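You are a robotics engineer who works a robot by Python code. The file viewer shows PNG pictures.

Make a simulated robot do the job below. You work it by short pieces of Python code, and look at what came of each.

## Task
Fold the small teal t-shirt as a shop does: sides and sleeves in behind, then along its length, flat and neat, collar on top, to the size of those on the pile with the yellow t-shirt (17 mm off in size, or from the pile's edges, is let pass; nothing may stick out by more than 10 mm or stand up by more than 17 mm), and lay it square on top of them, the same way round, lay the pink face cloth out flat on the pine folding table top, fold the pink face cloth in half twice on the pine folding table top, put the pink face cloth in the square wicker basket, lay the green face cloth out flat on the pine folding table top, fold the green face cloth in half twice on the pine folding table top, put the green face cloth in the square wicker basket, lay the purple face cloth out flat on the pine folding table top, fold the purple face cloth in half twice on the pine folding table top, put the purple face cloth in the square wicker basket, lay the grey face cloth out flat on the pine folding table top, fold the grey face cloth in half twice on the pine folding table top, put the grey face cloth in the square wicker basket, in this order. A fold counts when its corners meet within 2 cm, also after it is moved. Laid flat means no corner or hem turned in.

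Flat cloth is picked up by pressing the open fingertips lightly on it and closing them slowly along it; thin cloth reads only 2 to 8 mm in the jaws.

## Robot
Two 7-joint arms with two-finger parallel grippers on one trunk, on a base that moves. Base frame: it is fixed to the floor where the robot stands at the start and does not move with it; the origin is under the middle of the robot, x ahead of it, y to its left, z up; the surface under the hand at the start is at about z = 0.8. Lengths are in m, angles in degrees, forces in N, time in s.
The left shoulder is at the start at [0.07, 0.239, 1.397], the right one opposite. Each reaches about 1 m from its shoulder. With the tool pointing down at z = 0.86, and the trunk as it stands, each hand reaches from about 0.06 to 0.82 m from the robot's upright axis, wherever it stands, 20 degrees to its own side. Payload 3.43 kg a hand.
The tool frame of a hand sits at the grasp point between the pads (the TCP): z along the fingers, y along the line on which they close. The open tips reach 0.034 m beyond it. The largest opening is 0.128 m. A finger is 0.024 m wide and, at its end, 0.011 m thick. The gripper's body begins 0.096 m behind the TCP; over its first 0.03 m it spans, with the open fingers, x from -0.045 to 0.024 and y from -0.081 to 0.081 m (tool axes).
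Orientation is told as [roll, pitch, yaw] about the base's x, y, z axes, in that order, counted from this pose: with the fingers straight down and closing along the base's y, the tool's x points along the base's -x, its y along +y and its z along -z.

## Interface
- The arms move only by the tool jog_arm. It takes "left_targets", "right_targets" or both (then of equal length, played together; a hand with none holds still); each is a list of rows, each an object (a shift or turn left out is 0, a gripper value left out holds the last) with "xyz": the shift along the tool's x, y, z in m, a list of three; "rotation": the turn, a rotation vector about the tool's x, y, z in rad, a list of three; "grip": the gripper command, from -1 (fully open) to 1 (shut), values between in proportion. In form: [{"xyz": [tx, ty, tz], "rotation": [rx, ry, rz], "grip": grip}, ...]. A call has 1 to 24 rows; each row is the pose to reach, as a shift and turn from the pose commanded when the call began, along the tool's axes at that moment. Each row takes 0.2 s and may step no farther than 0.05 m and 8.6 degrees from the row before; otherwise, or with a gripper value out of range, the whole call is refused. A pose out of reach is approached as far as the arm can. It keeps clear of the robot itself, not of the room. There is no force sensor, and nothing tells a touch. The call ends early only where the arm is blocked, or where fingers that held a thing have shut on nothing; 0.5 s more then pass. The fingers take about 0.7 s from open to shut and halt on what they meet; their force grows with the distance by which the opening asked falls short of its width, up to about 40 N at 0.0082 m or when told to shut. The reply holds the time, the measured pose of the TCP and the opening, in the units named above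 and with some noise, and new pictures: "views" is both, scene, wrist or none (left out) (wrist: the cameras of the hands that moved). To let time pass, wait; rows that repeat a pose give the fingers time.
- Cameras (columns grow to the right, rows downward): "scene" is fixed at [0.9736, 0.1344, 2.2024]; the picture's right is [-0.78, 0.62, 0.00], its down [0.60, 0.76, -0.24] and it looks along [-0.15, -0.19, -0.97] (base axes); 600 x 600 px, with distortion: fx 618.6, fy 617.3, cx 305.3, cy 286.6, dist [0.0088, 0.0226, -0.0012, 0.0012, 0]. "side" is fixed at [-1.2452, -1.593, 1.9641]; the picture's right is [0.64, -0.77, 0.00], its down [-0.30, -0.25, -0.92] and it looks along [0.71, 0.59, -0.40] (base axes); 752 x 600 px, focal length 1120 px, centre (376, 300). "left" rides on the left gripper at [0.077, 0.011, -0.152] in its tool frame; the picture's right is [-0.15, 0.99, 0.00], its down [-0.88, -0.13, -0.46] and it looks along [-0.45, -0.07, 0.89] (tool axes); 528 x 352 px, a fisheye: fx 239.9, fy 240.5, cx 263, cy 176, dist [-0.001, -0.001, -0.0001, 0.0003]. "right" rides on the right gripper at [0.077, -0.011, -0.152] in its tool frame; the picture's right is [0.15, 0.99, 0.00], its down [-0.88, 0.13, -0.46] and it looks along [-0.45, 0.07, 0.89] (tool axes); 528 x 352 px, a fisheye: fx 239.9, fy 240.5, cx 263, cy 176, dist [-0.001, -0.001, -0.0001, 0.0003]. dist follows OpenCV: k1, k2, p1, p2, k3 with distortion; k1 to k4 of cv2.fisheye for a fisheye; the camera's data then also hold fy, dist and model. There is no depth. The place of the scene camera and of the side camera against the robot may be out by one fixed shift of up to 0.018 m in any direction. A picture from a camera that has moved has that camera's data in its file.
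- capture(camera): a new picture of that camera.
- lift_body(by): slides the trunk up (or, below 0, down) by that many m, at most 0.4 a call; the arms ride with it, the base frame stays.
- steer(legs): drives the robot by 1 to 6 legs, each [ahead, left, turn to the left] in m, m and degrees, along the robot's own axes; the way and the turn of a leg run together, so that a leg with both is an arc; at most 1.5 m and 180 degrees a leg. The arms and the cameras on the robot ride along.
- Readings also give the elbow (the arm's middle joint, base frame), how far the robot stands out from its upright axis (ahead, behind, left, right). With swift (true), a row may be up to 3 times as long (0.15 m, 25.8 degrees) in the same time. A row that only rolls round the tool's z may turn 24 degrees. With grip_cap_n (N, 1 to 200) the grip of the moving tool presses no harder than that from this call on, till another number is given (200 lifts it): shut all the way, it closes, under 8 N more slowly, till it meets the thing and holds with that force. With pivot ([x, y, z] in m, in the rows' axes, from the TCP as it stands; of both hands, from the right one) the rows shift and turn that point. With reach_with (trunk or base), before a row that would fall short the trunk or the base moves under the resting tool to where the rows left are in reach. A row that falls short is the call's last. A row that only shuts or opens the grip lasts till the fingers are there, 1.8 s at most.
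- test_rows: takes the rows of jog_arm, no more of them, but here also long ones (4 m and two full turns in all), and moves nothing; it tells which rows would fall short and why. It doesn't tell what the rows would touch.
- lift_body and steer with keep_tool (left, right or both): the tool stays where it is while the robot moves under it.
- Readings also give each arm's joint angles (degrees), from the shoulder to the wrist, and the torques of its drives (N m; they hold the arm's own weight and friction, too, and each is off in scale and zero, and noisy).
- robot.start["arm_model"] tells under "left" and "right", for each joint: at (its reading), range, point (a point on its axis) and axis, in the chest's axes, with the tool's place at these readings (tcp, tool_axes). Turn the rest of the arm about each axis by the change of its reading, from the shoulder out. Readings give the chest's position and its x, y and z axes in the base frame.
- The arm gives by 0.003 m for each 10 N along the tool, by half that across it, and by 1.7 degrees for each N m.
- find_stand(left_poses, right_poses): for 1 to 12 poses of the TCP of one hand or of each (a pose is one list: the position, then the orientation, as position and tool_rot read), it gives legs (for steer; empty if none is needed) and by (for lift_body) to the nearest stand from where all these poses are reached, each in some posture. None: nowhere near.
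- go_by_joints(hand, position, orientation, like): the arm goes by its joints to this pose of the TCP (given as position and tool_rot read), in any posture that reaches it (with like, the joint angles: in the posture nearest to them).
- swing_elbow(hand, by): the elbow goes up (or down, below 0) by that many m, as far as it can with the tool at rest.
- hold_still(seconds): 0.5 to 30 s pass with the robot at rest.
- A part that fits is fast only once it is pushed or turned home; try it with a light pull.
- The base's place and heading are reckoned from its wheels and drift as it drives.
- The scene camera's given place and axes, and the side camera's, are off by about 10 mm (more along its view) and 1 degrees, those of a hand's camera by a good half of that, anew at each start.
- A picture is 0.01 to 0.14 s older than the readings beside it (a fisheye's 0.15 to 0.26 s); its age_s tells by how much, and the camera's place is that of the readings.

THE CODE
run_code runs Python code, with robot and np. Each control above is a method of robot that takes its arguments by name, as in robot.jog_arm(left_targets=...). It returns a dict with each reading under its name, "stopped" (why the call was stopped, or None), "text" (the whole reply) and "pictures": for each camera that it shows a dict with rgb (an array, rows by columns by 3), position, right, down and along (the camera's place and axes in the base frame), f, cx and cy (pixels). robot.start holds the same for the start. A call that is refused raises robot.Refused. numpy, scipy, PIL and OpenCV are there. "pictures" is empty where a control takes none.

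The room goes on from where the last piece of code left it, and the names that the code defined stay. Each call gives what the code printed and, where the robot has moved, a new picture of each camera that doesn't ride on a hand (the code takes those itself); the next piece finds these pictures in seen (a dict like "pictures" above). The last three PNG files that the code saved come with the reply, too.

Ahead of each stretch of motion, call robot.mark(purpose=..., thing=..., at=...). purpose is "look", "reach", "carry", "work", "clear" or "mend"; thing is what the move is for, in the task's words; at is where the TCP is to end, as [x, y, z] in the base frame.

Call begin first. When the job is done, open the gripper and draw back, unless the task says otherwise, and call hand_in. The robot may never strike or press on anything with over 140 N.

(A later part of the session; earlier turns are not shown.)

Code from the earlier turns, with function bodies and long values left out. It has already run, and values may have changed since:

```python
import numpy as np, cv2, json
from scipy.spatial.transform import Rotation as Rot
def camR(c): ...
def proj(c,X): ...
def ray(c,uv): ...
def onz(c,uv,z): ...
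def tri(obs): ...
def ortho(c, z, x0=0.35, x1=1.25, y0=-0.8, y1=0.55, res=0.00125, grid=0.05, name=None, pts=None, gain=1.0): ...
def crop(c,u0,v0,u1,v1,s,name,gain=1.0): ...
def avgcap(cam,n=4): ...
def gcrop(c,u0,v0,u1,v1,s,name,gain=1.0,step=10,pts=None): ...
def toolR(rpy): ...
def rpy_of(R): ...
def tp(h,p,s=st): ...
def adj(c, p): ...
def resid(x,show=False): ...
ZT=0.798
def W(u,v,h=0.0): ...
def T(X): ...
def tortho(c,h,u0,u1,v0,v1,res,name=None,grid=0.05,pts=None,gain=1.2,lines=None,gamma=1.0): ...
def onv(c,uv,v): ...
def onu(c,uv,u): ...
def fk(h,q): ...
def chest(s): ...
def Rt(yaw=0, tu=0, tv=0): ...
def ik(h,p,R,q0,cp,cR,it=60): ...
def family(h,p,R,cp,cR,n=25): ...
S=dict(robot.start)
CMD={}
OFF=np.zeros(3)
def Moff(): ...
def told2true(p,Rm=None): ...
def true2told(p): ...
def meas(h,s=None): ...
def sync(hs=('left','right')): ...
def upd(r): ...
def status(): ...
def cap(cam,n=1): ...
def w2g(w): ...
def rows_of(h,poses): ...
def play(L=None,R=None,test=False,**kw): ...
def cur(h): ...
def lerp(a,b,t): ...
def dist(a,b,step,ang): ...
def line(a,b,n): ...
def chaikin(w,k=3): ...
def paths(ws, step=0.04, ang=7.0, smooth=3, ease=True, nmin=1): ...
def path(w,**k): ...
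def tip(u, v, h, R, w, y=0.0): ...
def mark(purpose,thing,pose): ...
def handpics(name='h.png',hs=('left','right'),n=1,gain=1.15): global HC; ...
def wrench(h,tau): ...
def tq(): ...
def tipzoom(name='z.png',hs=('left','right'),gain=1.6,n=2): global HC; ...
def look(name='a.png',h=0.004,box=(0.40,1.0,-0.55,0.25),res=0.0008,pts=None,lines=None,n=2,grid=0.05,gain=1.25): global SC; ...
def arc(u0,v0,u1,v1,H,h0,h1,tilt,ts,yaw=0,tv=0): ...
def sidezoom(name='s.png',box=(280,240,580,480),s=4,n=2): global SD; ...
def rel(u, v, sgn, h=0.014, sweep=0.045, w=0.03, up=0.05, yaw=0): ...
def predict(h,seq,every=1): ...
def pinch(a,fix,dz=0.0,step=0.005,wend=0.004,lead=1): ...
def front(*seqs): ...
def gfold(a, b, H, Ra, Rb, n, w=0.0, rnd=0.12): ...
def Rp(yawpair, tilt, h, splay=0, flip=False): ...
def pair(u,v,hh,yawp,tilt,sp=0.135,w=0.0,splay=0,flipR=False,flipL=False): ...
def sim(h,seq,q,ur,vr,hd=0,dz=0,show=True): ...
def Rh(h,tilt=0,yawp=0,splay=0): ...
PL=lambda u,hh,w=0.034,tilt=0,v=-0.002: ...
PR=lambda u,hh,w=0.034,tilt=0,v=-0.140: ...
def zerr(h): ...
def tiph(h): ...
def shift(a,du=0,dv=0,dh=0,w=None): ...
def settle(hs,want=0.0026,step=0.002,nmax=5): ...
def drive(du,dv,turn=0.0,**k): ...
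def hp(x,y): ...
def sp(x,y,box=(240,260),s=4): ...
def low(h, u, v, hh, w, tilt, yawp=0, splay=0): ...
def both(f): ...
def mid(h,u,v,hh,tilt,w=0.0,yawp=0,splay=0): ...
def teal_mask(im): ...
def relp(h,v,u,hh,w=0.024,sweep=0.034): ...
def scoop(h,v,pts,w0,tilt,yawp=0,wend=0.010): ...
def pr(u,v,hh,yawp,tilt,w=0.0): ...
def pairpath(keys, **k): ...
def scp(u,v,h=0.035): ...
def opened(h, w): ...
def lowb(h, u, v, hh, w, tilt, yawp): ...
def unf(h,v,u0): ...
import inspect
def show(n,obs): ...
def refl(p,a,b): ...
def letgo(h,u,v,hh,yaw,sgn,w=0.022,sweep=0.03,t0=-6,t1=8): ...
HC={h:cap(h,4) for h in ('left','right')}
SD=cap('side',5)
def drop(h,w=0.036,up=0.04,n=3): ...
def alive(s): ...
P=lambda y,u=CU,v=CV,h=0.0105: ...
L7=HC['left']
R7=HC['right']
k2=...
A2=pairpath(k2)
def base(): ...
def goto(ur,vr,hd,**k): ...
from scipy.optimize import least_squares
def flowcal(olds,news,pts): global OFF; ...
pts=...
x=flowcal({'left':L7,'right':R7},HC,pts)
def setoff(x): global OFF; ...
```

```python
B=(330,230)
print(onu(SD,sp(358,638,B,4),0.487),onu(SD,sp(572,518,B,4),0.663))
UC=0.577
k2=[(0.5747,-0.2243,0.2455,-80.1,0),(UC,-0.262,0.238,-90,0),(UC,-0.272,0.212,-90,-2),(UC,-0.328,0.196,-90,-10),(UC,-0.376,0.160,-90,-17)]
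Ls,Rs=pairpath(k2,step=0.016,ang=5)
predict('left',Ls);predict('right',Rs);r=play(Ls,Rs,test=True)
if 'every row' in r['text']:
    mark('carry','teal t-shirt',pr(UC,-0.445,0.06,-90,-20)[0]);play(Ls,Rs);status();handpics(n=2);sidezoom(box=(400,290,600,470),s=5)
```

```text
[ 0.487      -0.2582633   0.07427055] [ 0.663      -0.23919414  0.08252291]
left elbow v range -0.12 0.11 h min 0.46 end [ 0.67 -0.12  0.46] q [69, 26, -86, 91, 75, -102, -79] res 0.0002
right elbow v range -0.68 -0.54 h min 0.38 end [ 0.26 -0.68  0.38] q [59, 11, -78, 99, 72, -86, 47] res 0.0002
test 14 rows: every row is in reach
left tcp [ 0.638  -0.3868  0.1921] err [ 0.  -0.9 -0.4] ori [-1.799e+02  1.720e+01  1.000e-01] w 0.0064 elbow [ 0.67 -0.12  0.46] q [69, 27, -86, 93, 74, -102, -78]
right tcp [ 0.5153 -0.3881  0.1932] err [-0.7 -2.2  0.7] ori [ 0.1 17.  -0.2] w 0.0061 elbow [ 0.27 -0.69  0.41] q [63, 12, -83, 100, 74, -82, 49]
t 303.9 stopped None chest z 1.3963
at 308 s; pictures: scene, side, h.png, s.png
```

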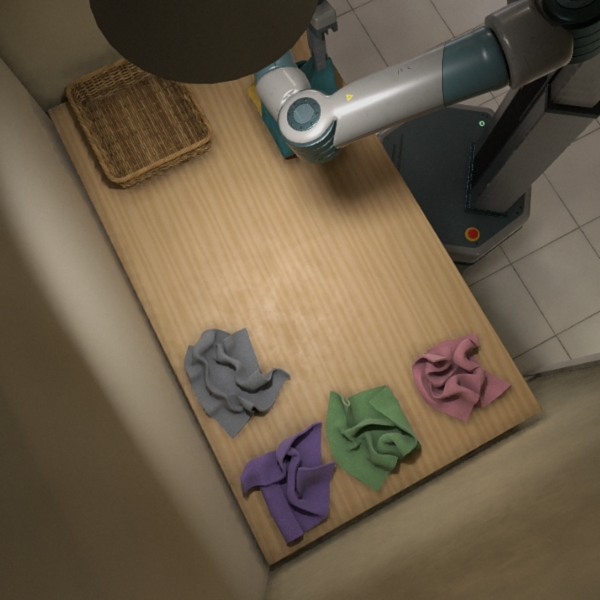

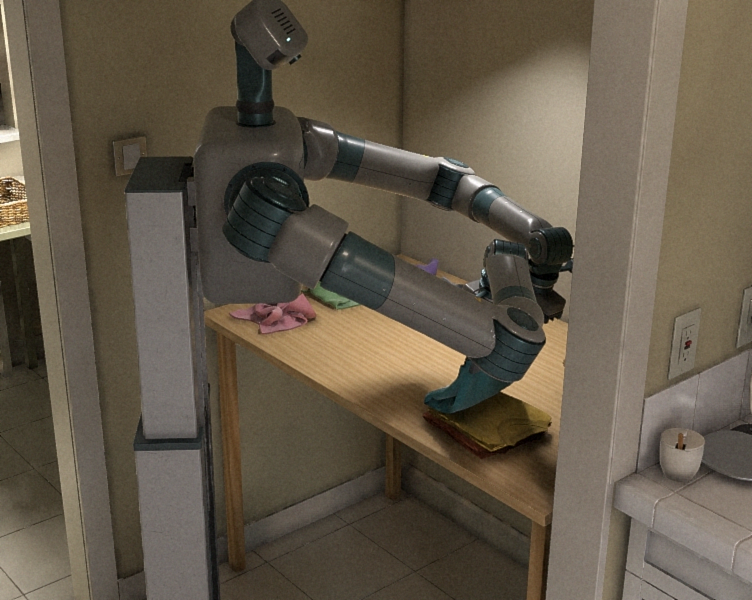

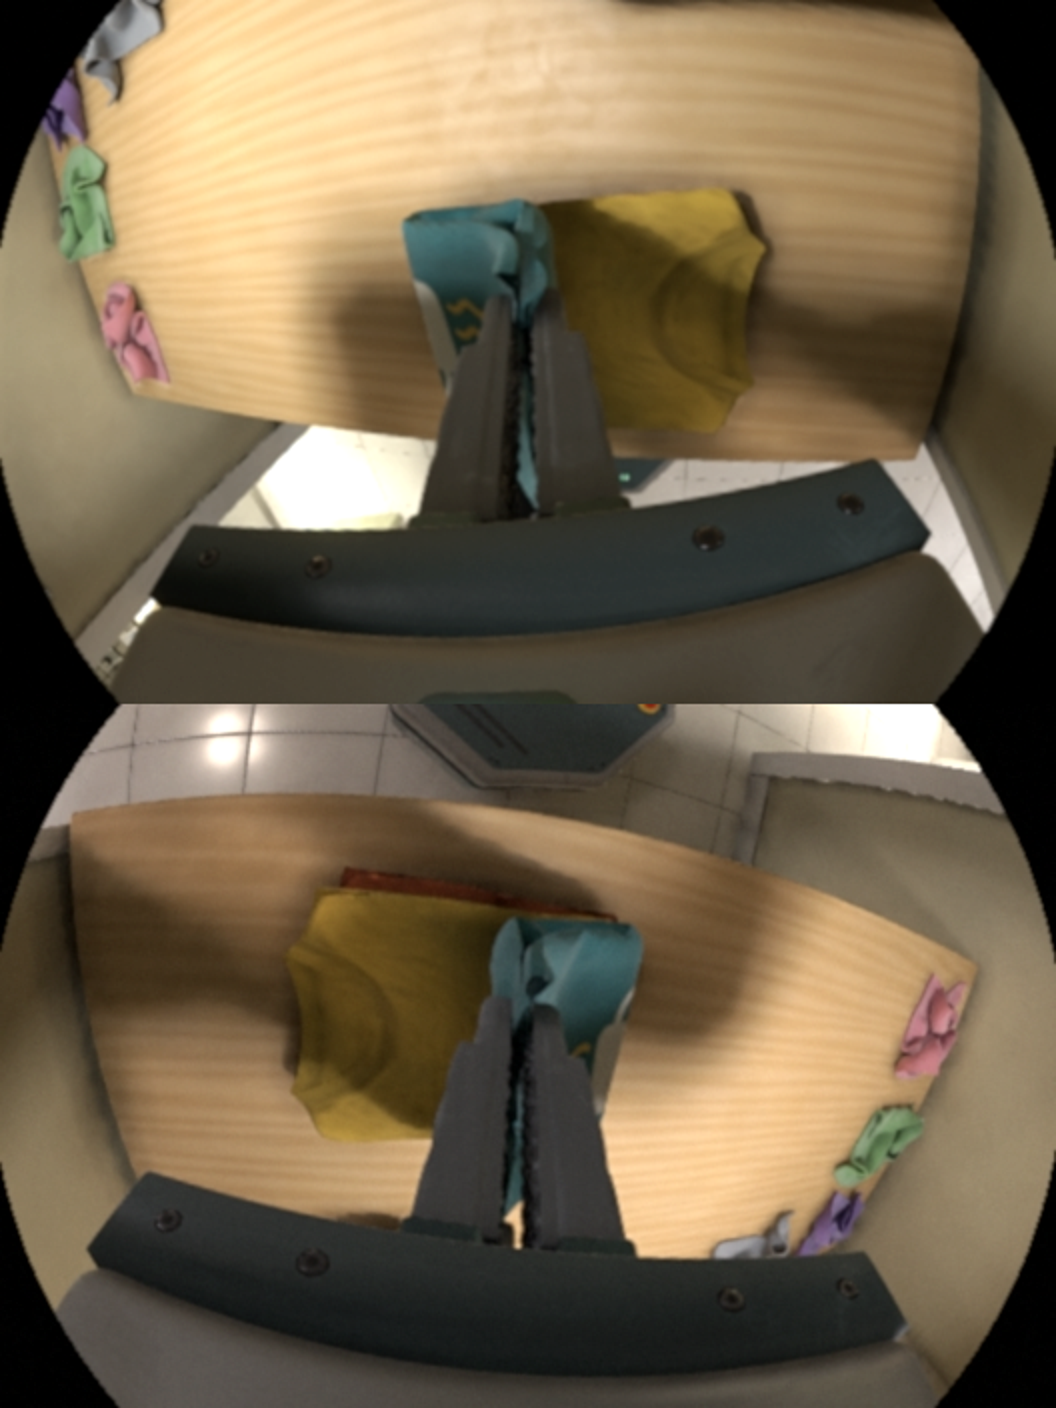

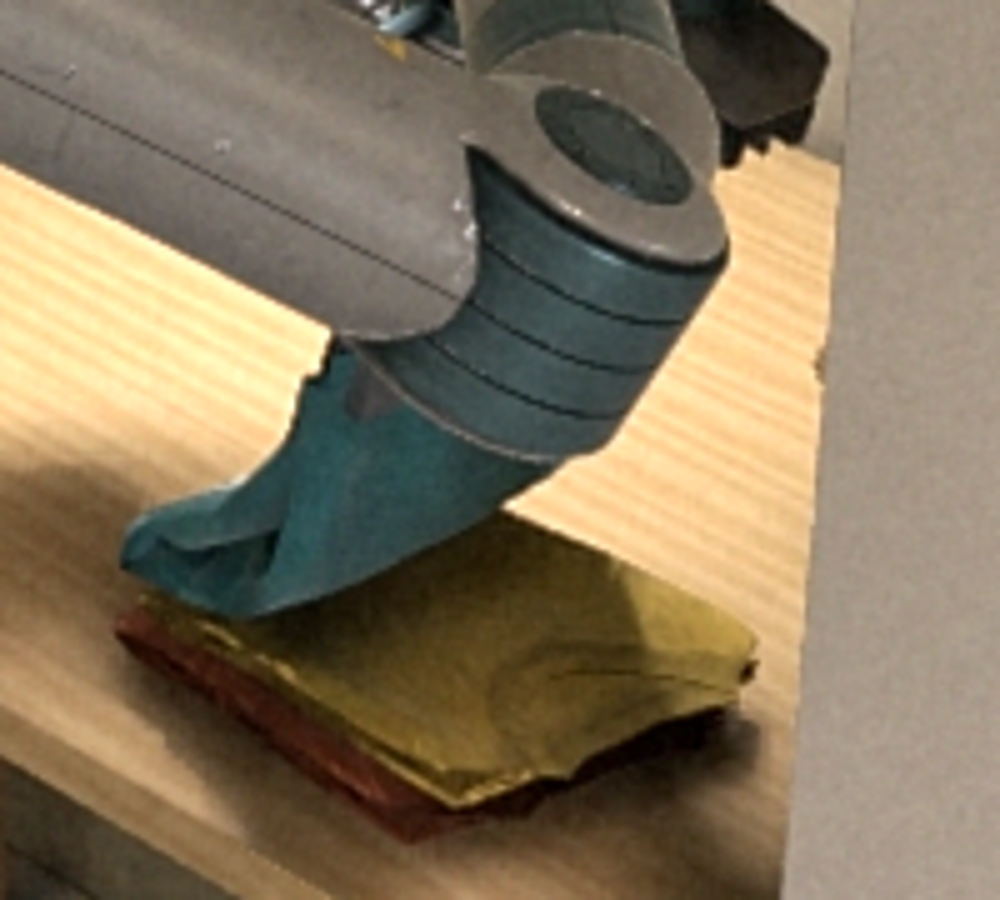

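```python
B=(400,290);L8=HC['left'];R8=HC['right'];SC=cap('scene',4)
show('near fold corner',[(R8,hp(641,937)),(SD,sp(122,560,B,5))])
show('near low bend',[(R8,hp(512,921)),(SD,sp(245,617,B,5))])
show('far fold corner',[(L8,hp(404,222)),(SC,(285.5,158.5))])
show('yellow far tip',[(L8,hp(766,249)),(R8,hp(292,1087))]);show('yellow near tip',[(L8,hp(753,386)),(R8,hp(287,960))]);show('yellow near sh',[(L8,hp(718,431)),(R8,hp(321,895))]);show('yellow far sh',[(L8,hp(727,189)),(R8,hp(325,1139))])
for px in [(404,222),(420,285),(445,385),(470,206),(520,200)]: print(px,[T(onz(L8,hp(*px),ZT+h)[0])[:2].round(3).tolist() for h in (0.04,0.05,0.06)])
for px in [(641,937),(632,1000),(603,1110),(580,921)]: print(px,[T(onz(R8,hp(*px),ZT+h)[0])[:2].round(3).tolist() for h in (0.04,0.05,0.06)])
gcrop(SC,260,100,350,175,10,'a.png',2.0,10)
```

```text
near fold corner [ 0.5002 -0.2572  0.0406] [0.0022 0.0022]
near low bend [ 0.4927 -0.3503  0.0534] [0.0047 0.0047]
far fold corner [ 0.6645 -0.259   0.0535] [0.0031 0.0031]
yellow far tip [ 0.6251 -0.4918  0.0297] [0.0008 0.0008]
yellow near tip [ 0.5295 -0.4883  0.0384] [0.0004 0.0004]
yellow near sh [ 0.4893 -0.4668  0.0387] [0.0006 0.0006]
yellow far sh [ 0.6646 -0.4679  0.0386] [0.001 0.001]
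(404, 222) [[0.659, -0.25], [0.661, -0.256], [0.663, -0.263]]
(420, 285) [[0.61, -0.251], [0.613, -0.257], [0.617, -0.264]]
(445, 385) [[0.523, -0.25], [0.529, -0.257], [0.536, -0.264]]
(470, 206) [[0.664, -0.303], [0.666, -0.308], [0.667, -0.313]]
(520, 200) [[0.664, -0.339], [0.666, -0.342], [0.668, -0.346]]
(641, 937) [[0.499, -0.255], [0.497, -0.261], [0.495, -0.267]]
(632, 1000) [[0.547, -0.249], [0.544, -0.256], [0.54, -0.262]]
(603, 1110) [[0.645, -0.248], [0.638, -0.255], [0.631, -0.262]]
(580, 921) [[0.494, -0.304], [0.492, -0.308], [0.49, -0.313]]
at 309 s; pictures: a.png
```

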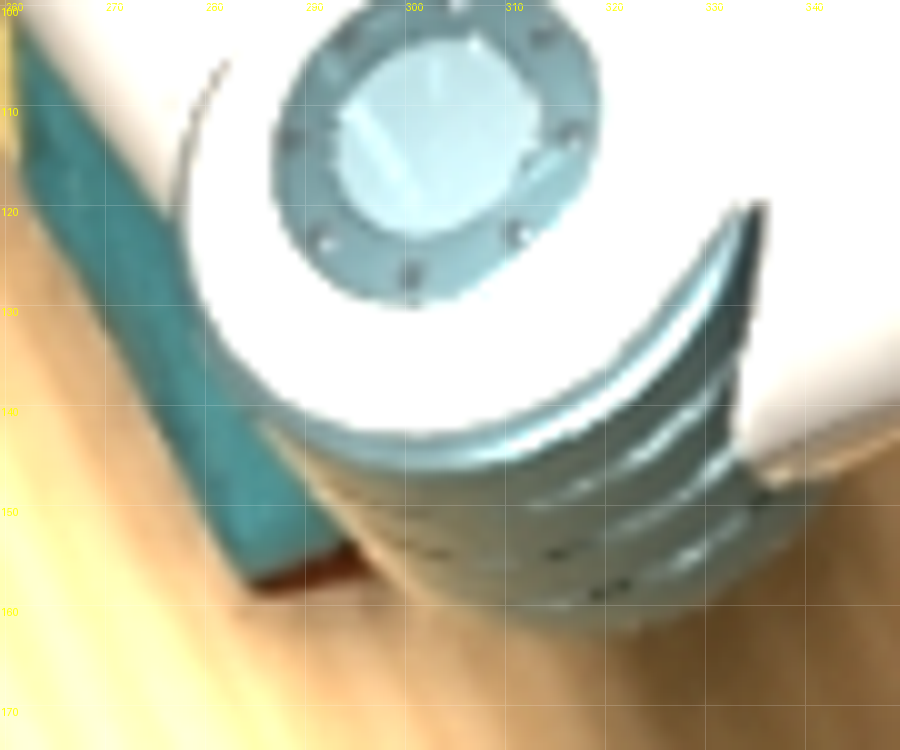

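```python
k3=[(UC,-0.376,0.160,-90,-17),(UC-0.0005,-0.410,0.126,-90,-24),(UC-0.001,-0.434,0.082,-90,-29)]
Ls,Rs=pairpath(k3,step=0.014,ang=5)
predict('left',Ls);E=predict('right',Rs);r=play(Ls,Rs,test=True)
for s in (Ls,Rs): print('wrist',T(s[-1][0]-s[-1][1][:,2]*0.236).round(3))
if 'every row' in r['text']:
    play(Ls,Rs);status();handpics(n=2);sidezoom(box=(400,290,600,470),s=5)
```

```text
left elbow v range -0.24 -0.13 h min 0.42 end [ 0.61 -0.24  0.42] q [66, 7, -92, 59, 72, -103, -90] res 0.0002
right elbow v range -0.71 -0.69 h min 0.36 end [ 0.21 -0.71  0.36] q [55, 18, -80, 86, 83, -72, 25] res 0.0001
test 9 rows: every row is in reach
wrist [ 0.637 -0.565  0.318]
wrist [ 0.515 -0.565  0.318]
left tcp [ 0.6363 -0.4514  0.1119] err [-0.7 -1.   0.2] ori [180.  29.  -0.] w 0.0064 elbow [ 0.61 -0.24  0.43] q [68, 8, -95, 61, 75, -101, -88]
right tcp [ 0.5137 -0.4526  0.1125] err [-1.3 -2.1  0.8] ori [ 0.1 28.8  0.1] w 0.0061 elbow [ 0.21 -0.71  0.36] q [54, 19, -80, 88, 82, -73, 26]
t 311.4 stopped None chest z 1.3951
at 315 s; pictures: scene, side, h.png, s.png
```

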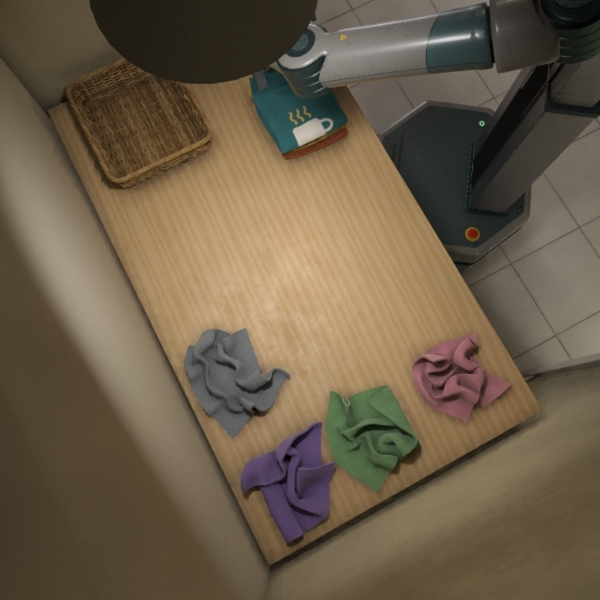

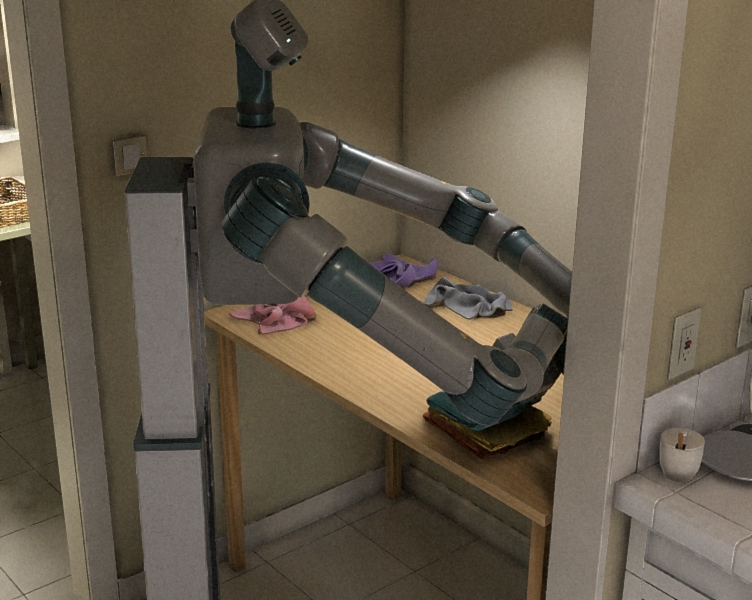

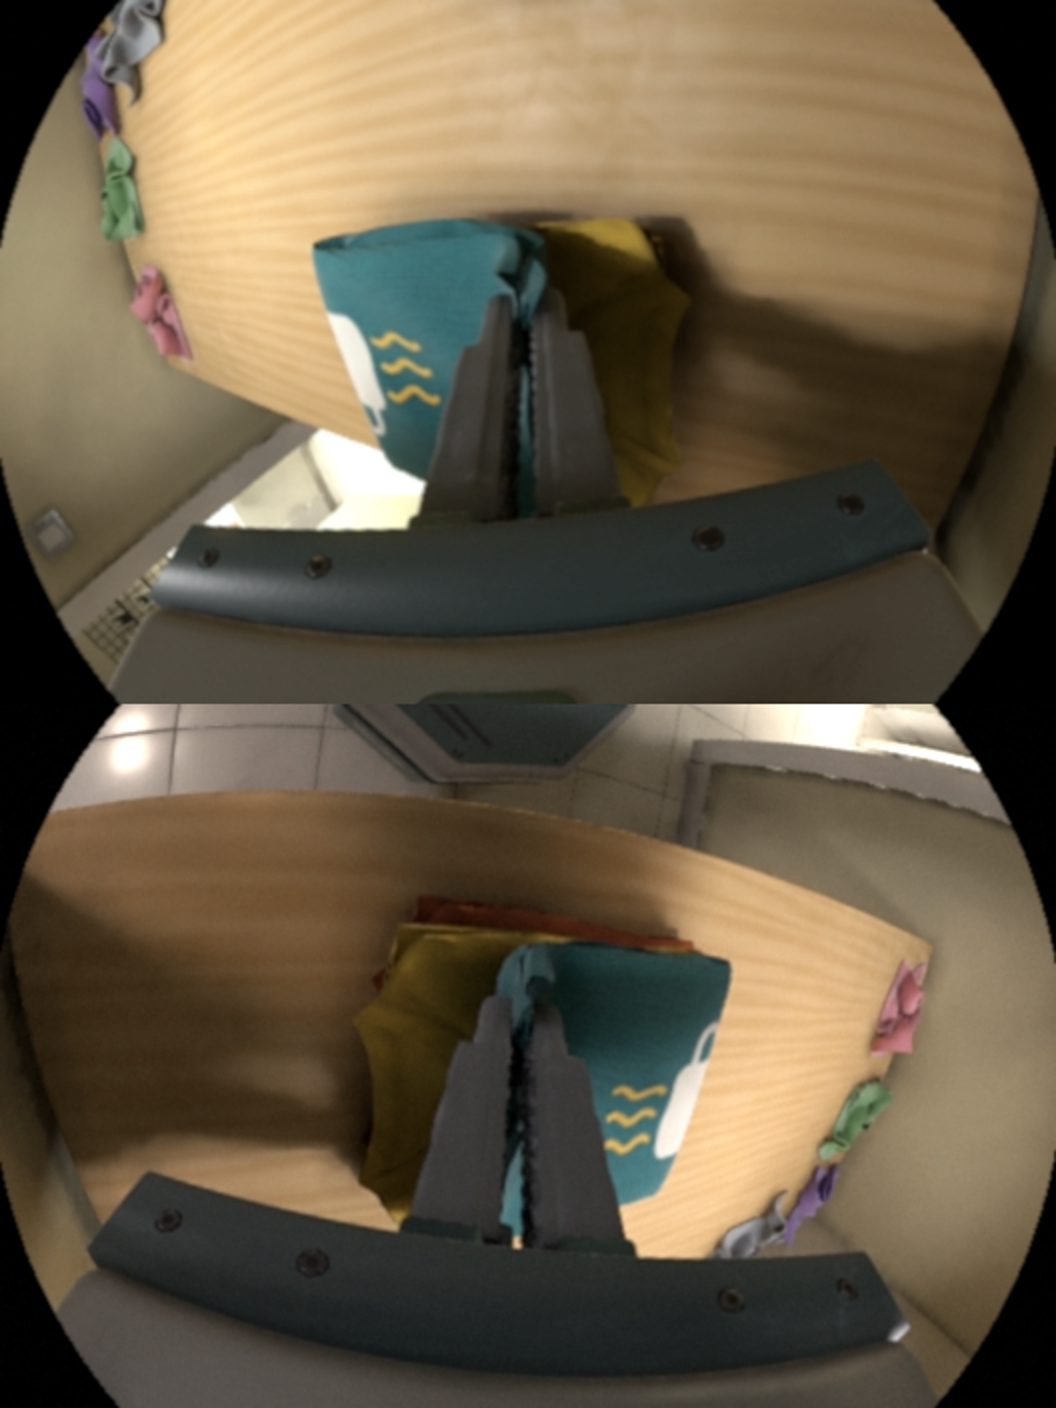

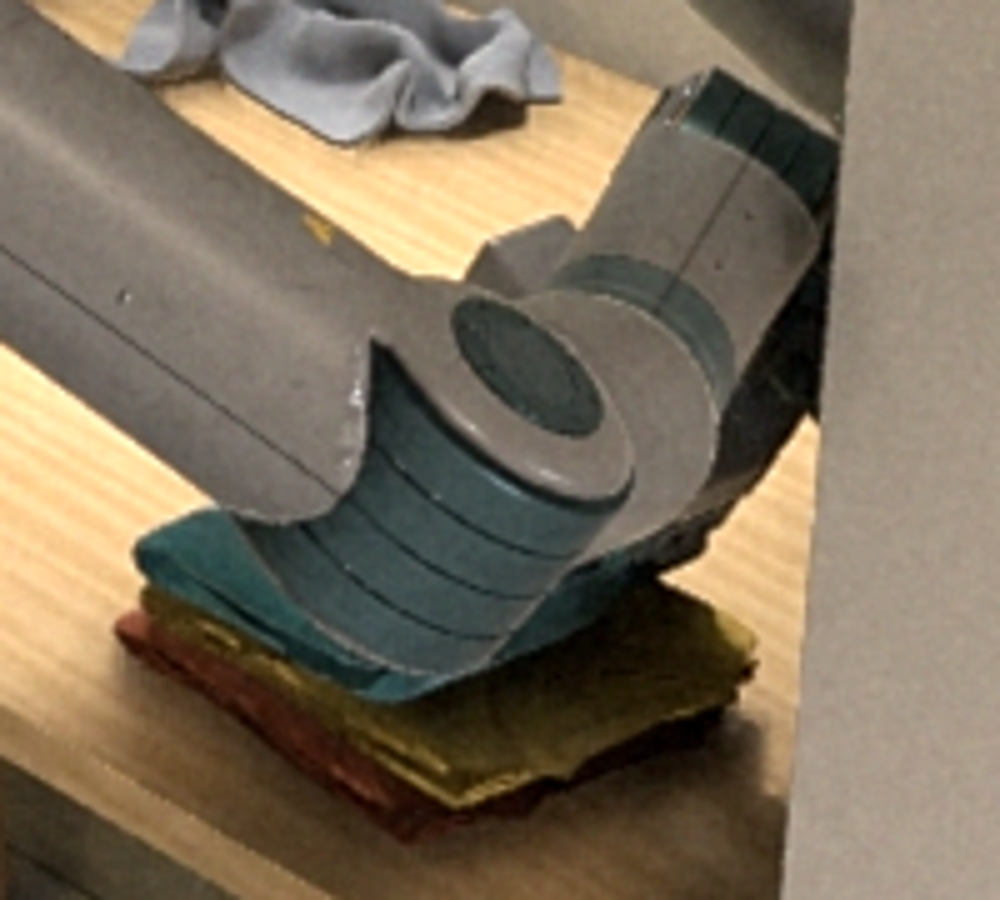

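```python
L9=HC['left'];R9=HC['right'];SC=cap('scene',3)
show('near fold corner',[(R9,hp(730,964)),(SD,sp(134,552,B,5))])
show('far fold corner',[(L9,hp(314,246)),(R9,hp(656,1195))])
show('near fold corner',[(L9,hp(390,464)),(R9,hp(730,964))])
show('steam',[(L9,hp(440,401)),(R9,hp(613,1095))])
show('yellow far tip',[(L9,hp(690,301)),(R9,hp(361,1180))]);show('yellow near tip',[(L9,hp(682,463)),(R9,hp(354,1023))])
tortho(SC,0.05,0.44,0.72,-0.54,-0.22,0.0003,'p.png',grid=0.02,gain=1.7)
```

```text
near fold corner [ 0.4926 -0.2744  0.0557] [0.0024 0.0024]
far fold corner [ 0.6667 -0.2872  0.0723] [0.0013 0.0013]
near fold corner [ 0.4914 -0.2788  0.0624] [0.0007 0.0007]
steam [ 0.569  -0.357   0.0671] [0.0001 0.0001]
yellow far tip [ 0.6263 -0.4912  0.0321] [0.0007 0.0007]
yellow near tip [ 0.5303 -0.491   0.0332] [0.0007 0.0007]
at 320 s; pictures: p.png
```

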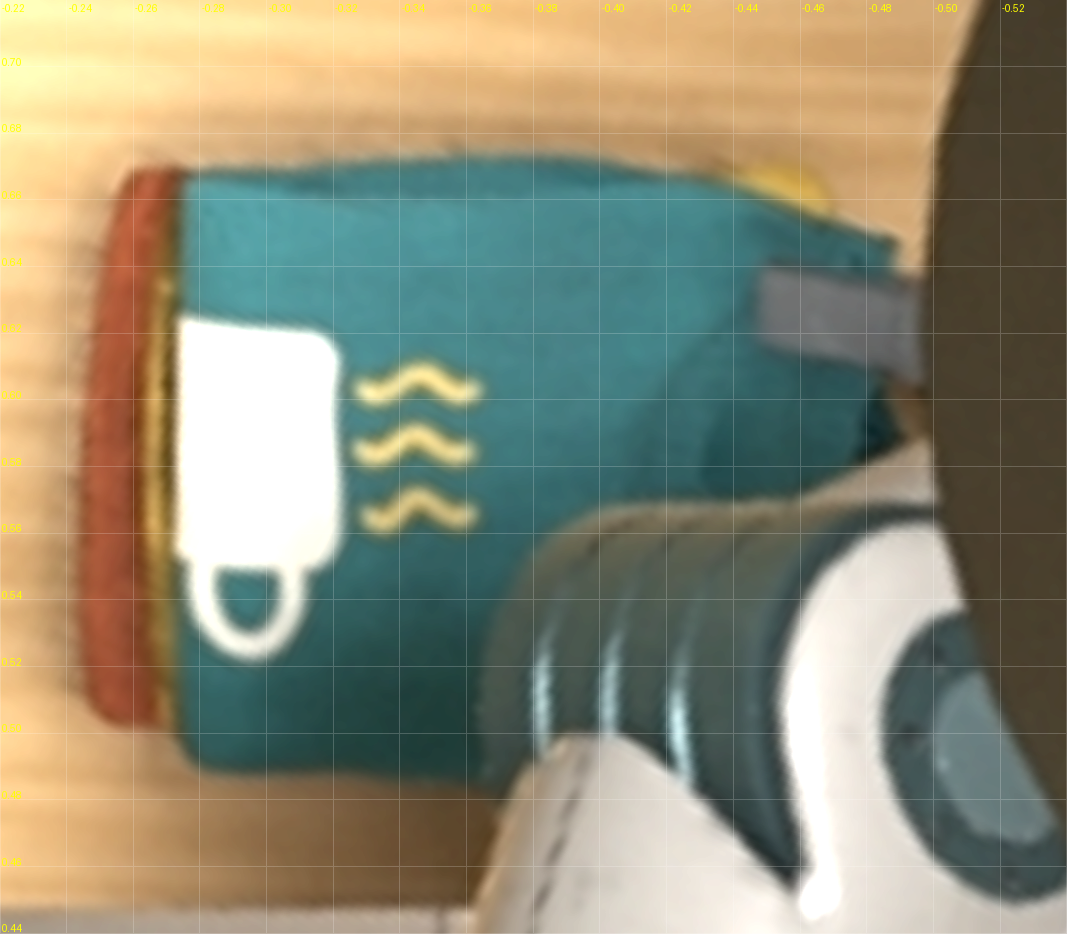

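```python
k4=[(UC-0.001,-0.434,0.082,-90,-29),(UC-0.001,-0.4385,0.056,-90,-29)]
Ls,Rs=pairpath(k4,step=0.012,ang=5);play(Ls,Rs);status()
UU={'left':0.637,'right':0.515};seq={}
for h in UU:
    lo=lambda v,hh,w,t:low(h,UU[h],v,hh,w,t,-90)
    seq[h]=[lo(-0.4355,0.0595,0.010,-27)[:2]+(0.022,),lo(-0.4350,0.061,0.018,-23)[:2]+(0.034,),lo(-0.4345,0.063,0.030,-18)[:2]+(0.048,),lo(-0.434,0.065,0.044,-12)[:2]+(0.062,),lo(-0.434,0.068,0.058,-7)[:2]+(0.068,),lo(-0.434,0.076,0.068,-3),lo(-0.432,0.095,0.068,0)]
    predict(h,seq[h])
mark('clear','teal t-shirt',seq['left'][-1]);play(seq['left'],seq['right']);status();handpics(n=2);sidezoom(box=(400,290,600,470),s=5)
```

```text
left tcp [ 0.6361 -0.4569  0.0874] err [-0.9 -1.9  1.7] ori [180.   29.1  -0. ] w 0.0064 elbow [ 0.6  -0.26  0.42] q [66, 6, -96, 55, 74, -99, -91]
right tcp [ 0.5139 -0.4573  0.0883] err [-1.1 -2.3  2.6] ori [ 0.1 29.  -0.1] w 0.0061 elbow [ 0.21 -0.7   0.35] q [53, 18, -80, 84, 82, -71, 22]
t 324.6 stopped None chest z 1.3953
left elbow v range -0.25 -0.14 h min 0.42 end [ 0.66 -0.14  0.43] q [66, 24, -88, 86, 68, -81, -81] res 0.0002
right elbow v range -0.7 -0.69 h min 0.35 end [ 0.27 -0.69  0.4 ] q [63, 12, -90, 94, 63, -86, 47] res 0.0
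left tcp [ 0.6365 -0.4671  0.1291] err [-0.5 -1.1  0.1] ori [ 1.8e+02 -1.0e-01  0.0e+00] w 0.0676 elbow [ 0.66 -0.13  0.44] q [66, 24, -88, 87, 68, -80, -80]
right tcp [ 0.5147 -0.4673  0.1293] err [-0.3 -1.3  0.3] ori [ 0.1  0.1 -0.2] w 0.0681 elbow [ 0.26 -0.7   0.4 ] q [63, 13, -90, 96, 62, -86, 48]
t 327.1 stopped None chest z 1.3956
at 327 s; pictures: scene, side, h.png, s.png
```

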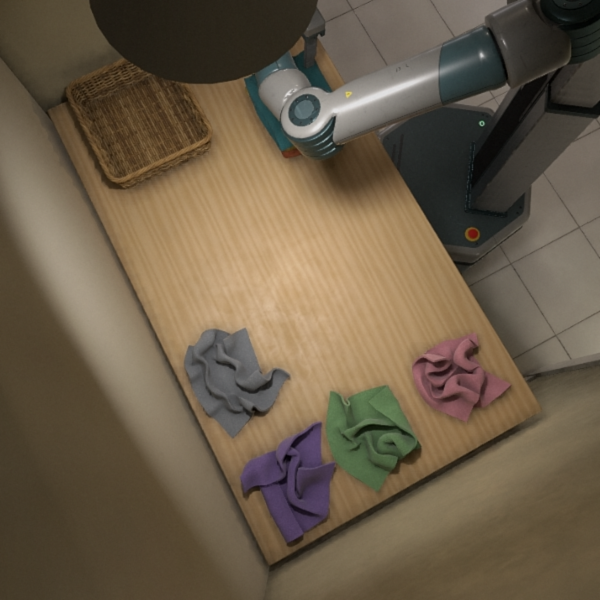

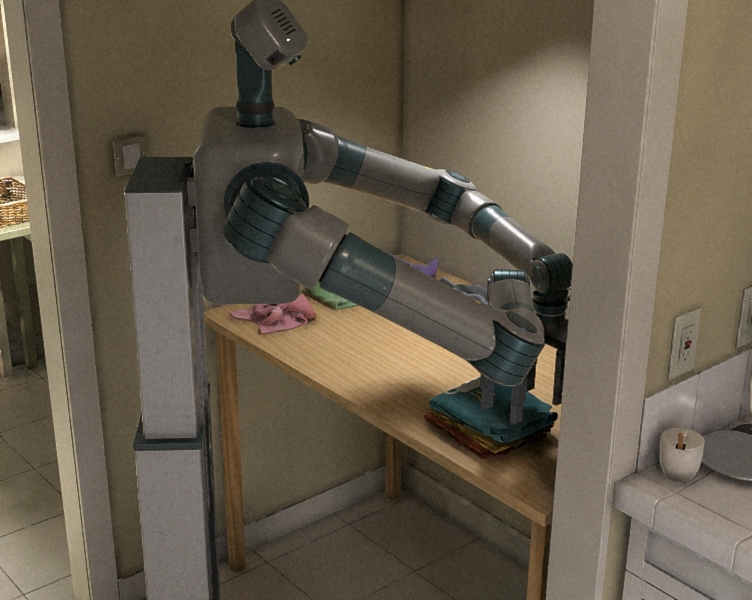

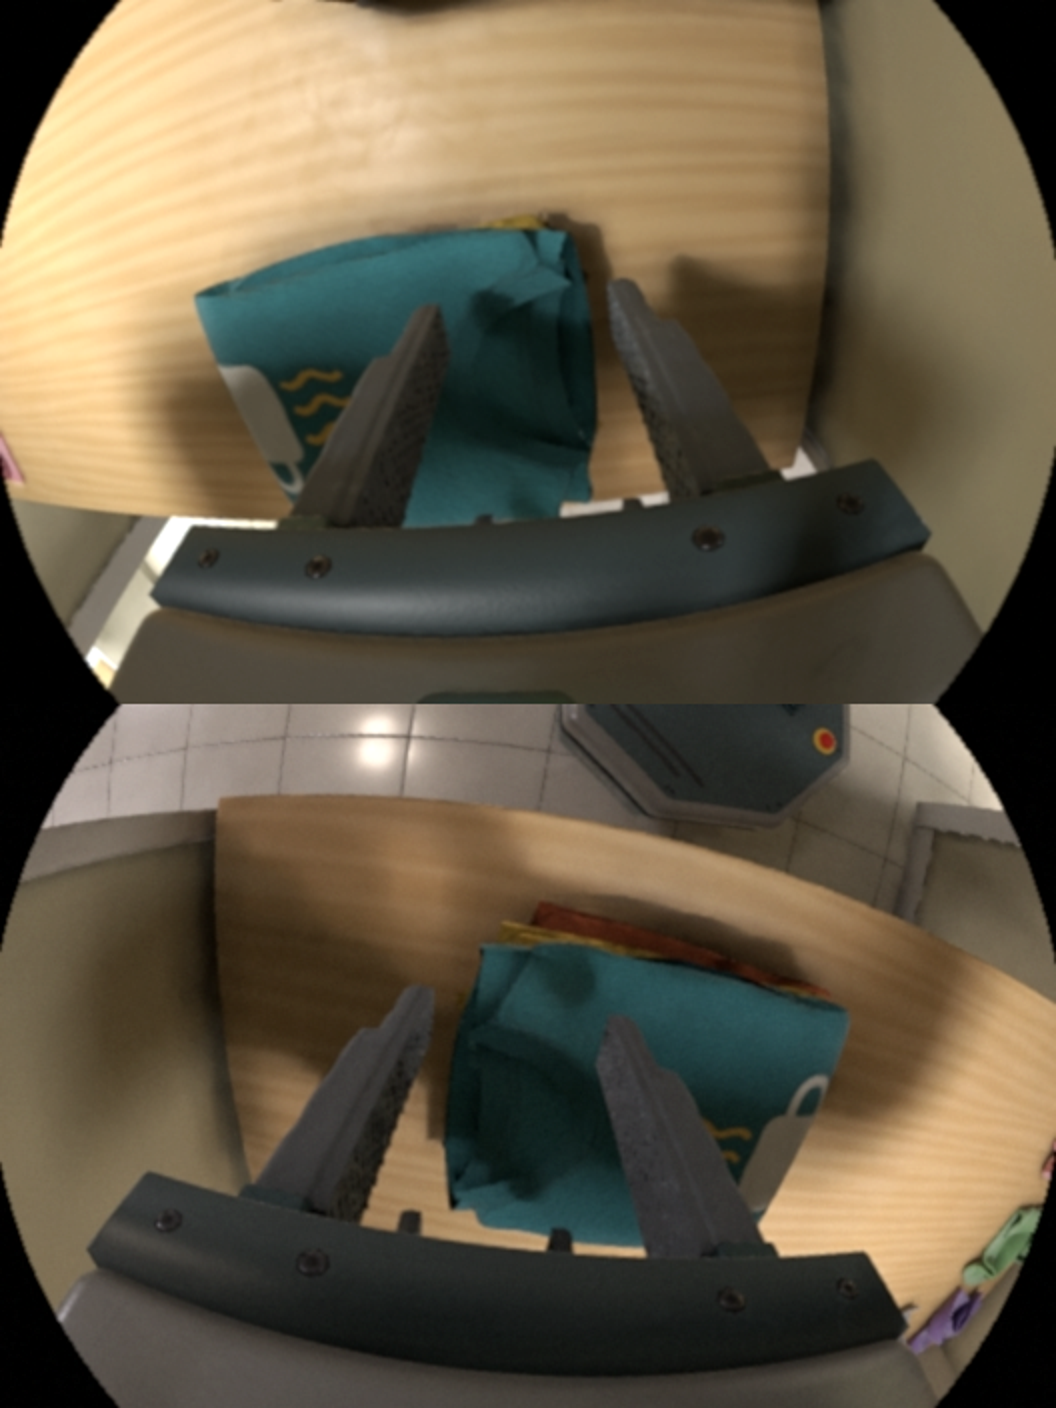

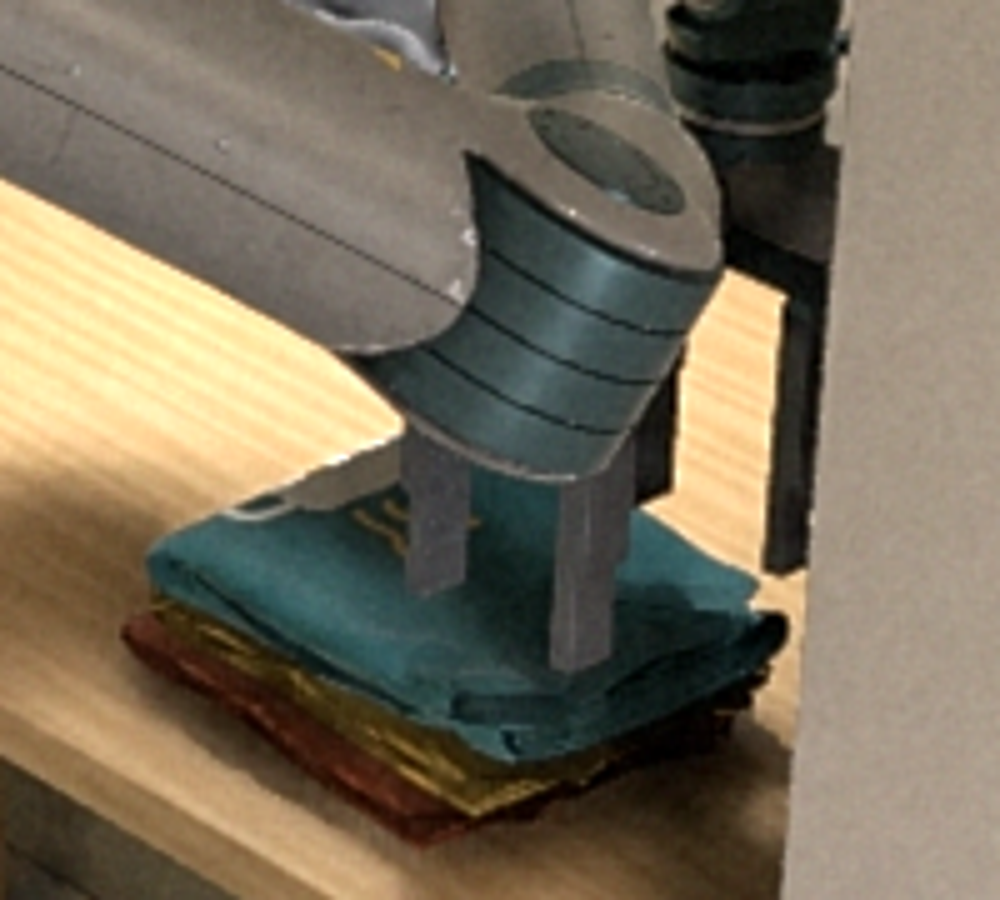

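```python
HC={h:cap(h,6) for h in ('left','right')};SD=cap('side',6)
def enh(c,g=2.2,gam=0.8):
    d=dict(c);d['rgb']=np.clip(255*(c['rgb']*g/255)**gam,0,255).astype(np.uint8);return d
gcrop(enh(HC['left']),90,95,320,270,6,'l.png',1,10);gcrop(enh(HC['right']),205,90,435,280,6,'r.png',1,10)
gcrop(enh(SD,2.0),415,375,570,465,9,'s.png',1,10)
```

```text
at 327 s; pictures: l.png, r.png, s.png
```

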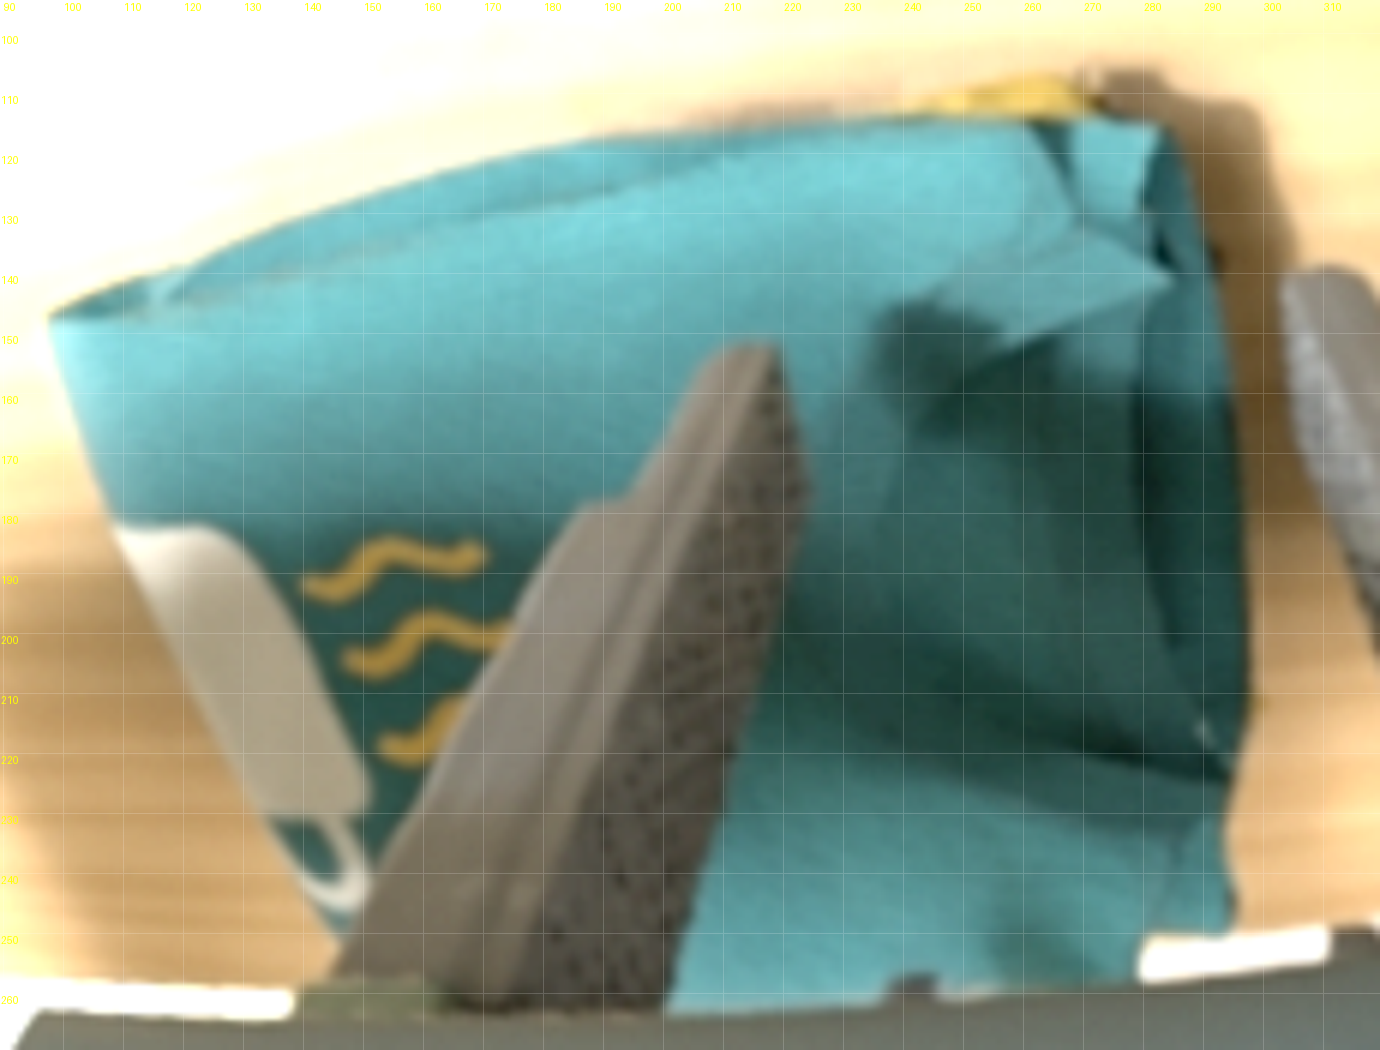

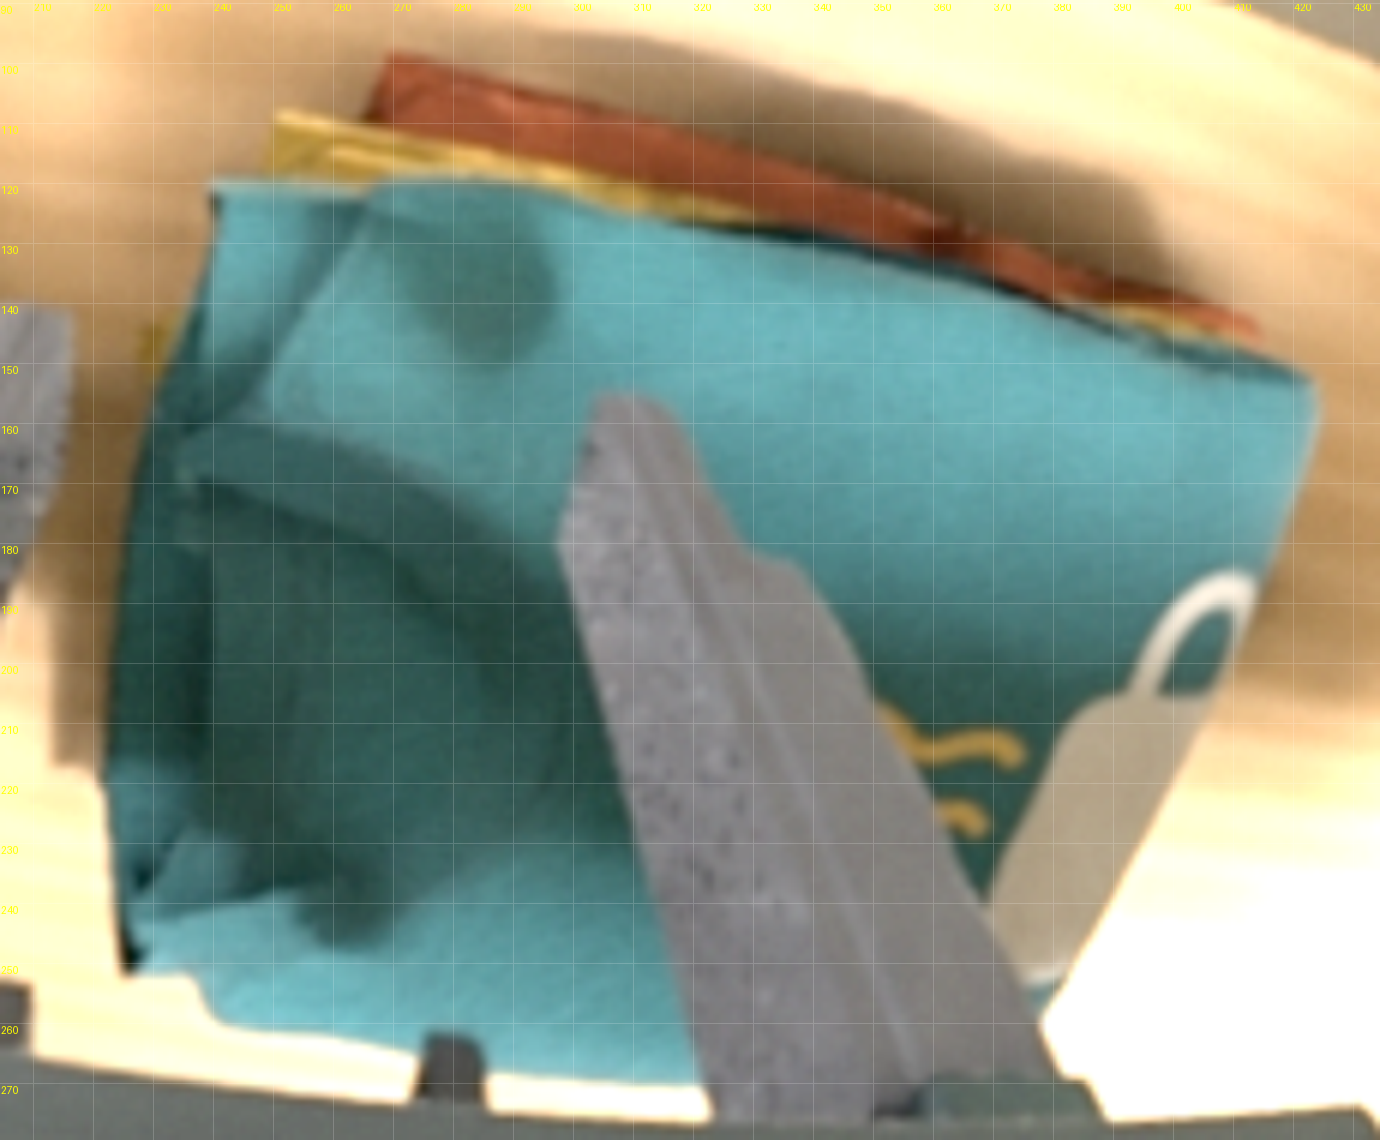

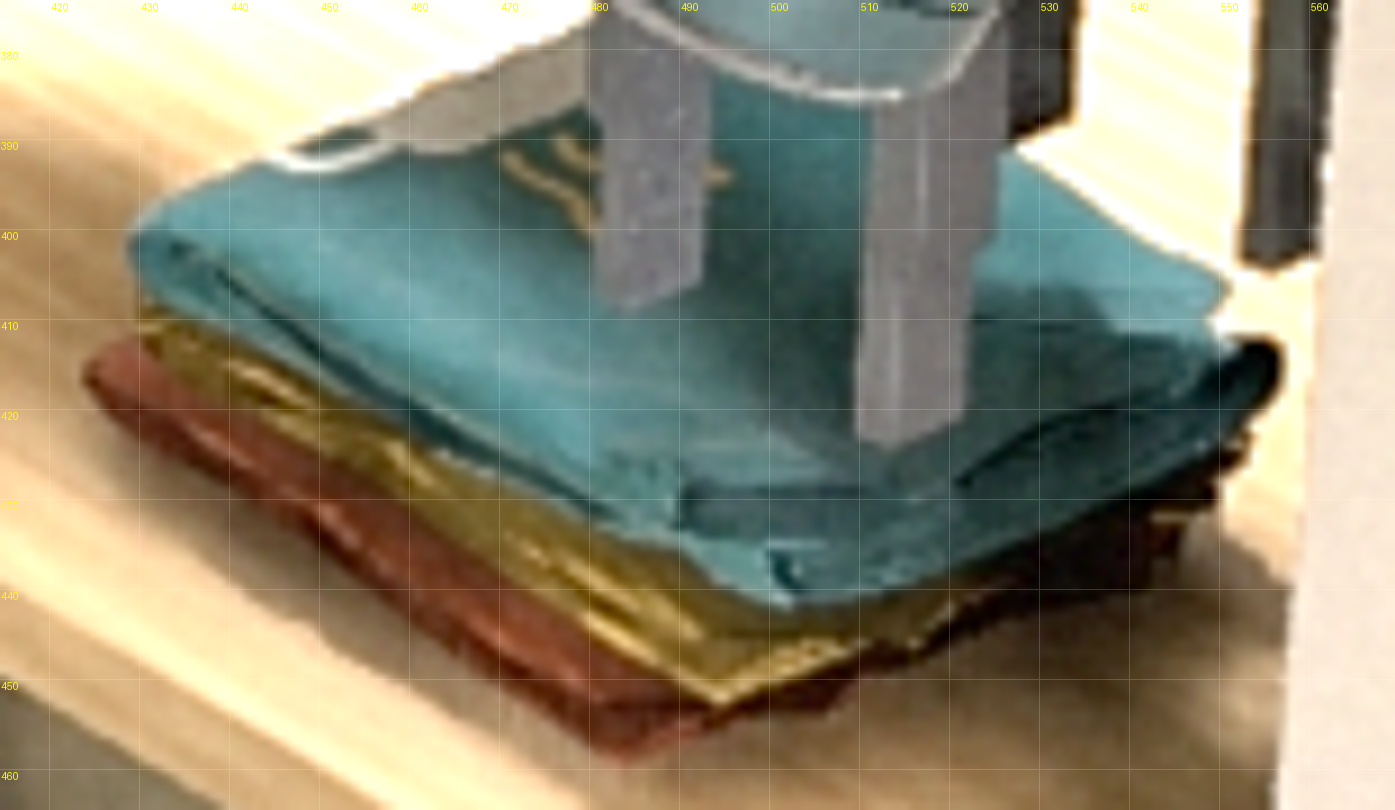

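```python
La=HC['left'];Ra=HC['right']
show('hem far corner',[(La,(283,115)),(Ra,(225,252))])
show('hem far corner S',[(La,(283,115)),(SD,(556,413))])
show('hem near corner',[(La,(295,250)),(Ra,(239,120))])
show('hem near corner S',[(SD,(501,438)),(Ra,(239,121))])
show('collar far tip',[(La,(285,141)),(Ra,(227,240))])
show('collar near tip',[(La,(295,225)),(Ra,(235,167))])
show('far shoulder',[(La,(261,115)),(Ra,(241,260))])
show('far shoulder S',[(La,(261,115)),(SD,(551,406))])
show('near shoulder',[(SD,(489,430)),(Ra,(267,120))])
show('fold near',[(SD,(429,401)),(Ra,(424,155))])
show('cup handle top',[(La,(147,245)),(Ra,(411,185))])
show('cup corner',[(La,(108,182)),(Ra,(379,253))])
show('steam mid',[(La,(147,205)),(Ra,(375,216))]);show('steam far',[(La,(140,192)),(Ra,(368,227))]);show('steam near',[(La,(153,219)),(Ra,(375,216))]);show('steam mid2',[(La,(147,205)),(Ra,(368,227))])
show('yellow near sh',[(SD,(495,452)),(Ra,(250,109))])
show('red near sh',[(SD,(483,458)),(Ra,(269,99))])
tortho(enh(La),0.052,0.46,0.70,-0.53,-0.24,0.0003,'l.png',grid=0.02,gain=1);tortho(enh(Ra),0.052,0.46,0.70,-0.53,-0.24,0.0003,'r.png',grid=0.02,gain=1)
```

```text
hem far corner [ 0.6599 -0.4886  0.0567] [0. 0.]
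hem far corner S [ 0.6594 -0.4889  0.0543] [0.0002 0.0002]
hem near corner [ 0.4928 -0.4871  0.0613] [0.0015 0.0015]
hem near corner S [ 0.496  -0.4894  0.0555] [0.0009 0.0009]
collar far tip [ 0.6354 -0.4873  0.0601] [0. 0.]
collar near tip [ 0.5373 -0.4874  0.0653] [0.0007 0.0007]
far shoulder [ 0.6641 -0.4681  0.0629] [0.0006 0.0006]
far shoulder S [ 0.6643 -0.4693  0.061 ] [0.0009 0.0009]
near shoulder [ 0.4881 -0.4644  0.0657] [0.0001 0.0001]
fold near [ 0.4933 -0.282   0.0542] [0.0012 0.0012]
cup handle top [ 0.5266 -0.2951  0.0681] [0.0006 0.0006]
cup corner [ 0.627  -0.2915  0.0731] [0.0026 0.0026]
steam mid [ 0.5804 -0.3155  0.0553] [0.0001 0.0001]
steam far [ 0.5993 -0.3151  0.0544] [0.0018 0.0018]
steam near [ 0.5701 -0.327   0.071 ] [0.0002 0.0002]
steam mid2 [ 0.5886 -0.3264  0.0683] [0.001 0.001]
yellow near sh [ 0.4899 -0.4813  0.0224] [0.0005 0.0005]
red near sh [ 0.4784 -0.4619  0.0041] [0.0005 0.0005]
at 327 s; pictures: l.png, r.png
```

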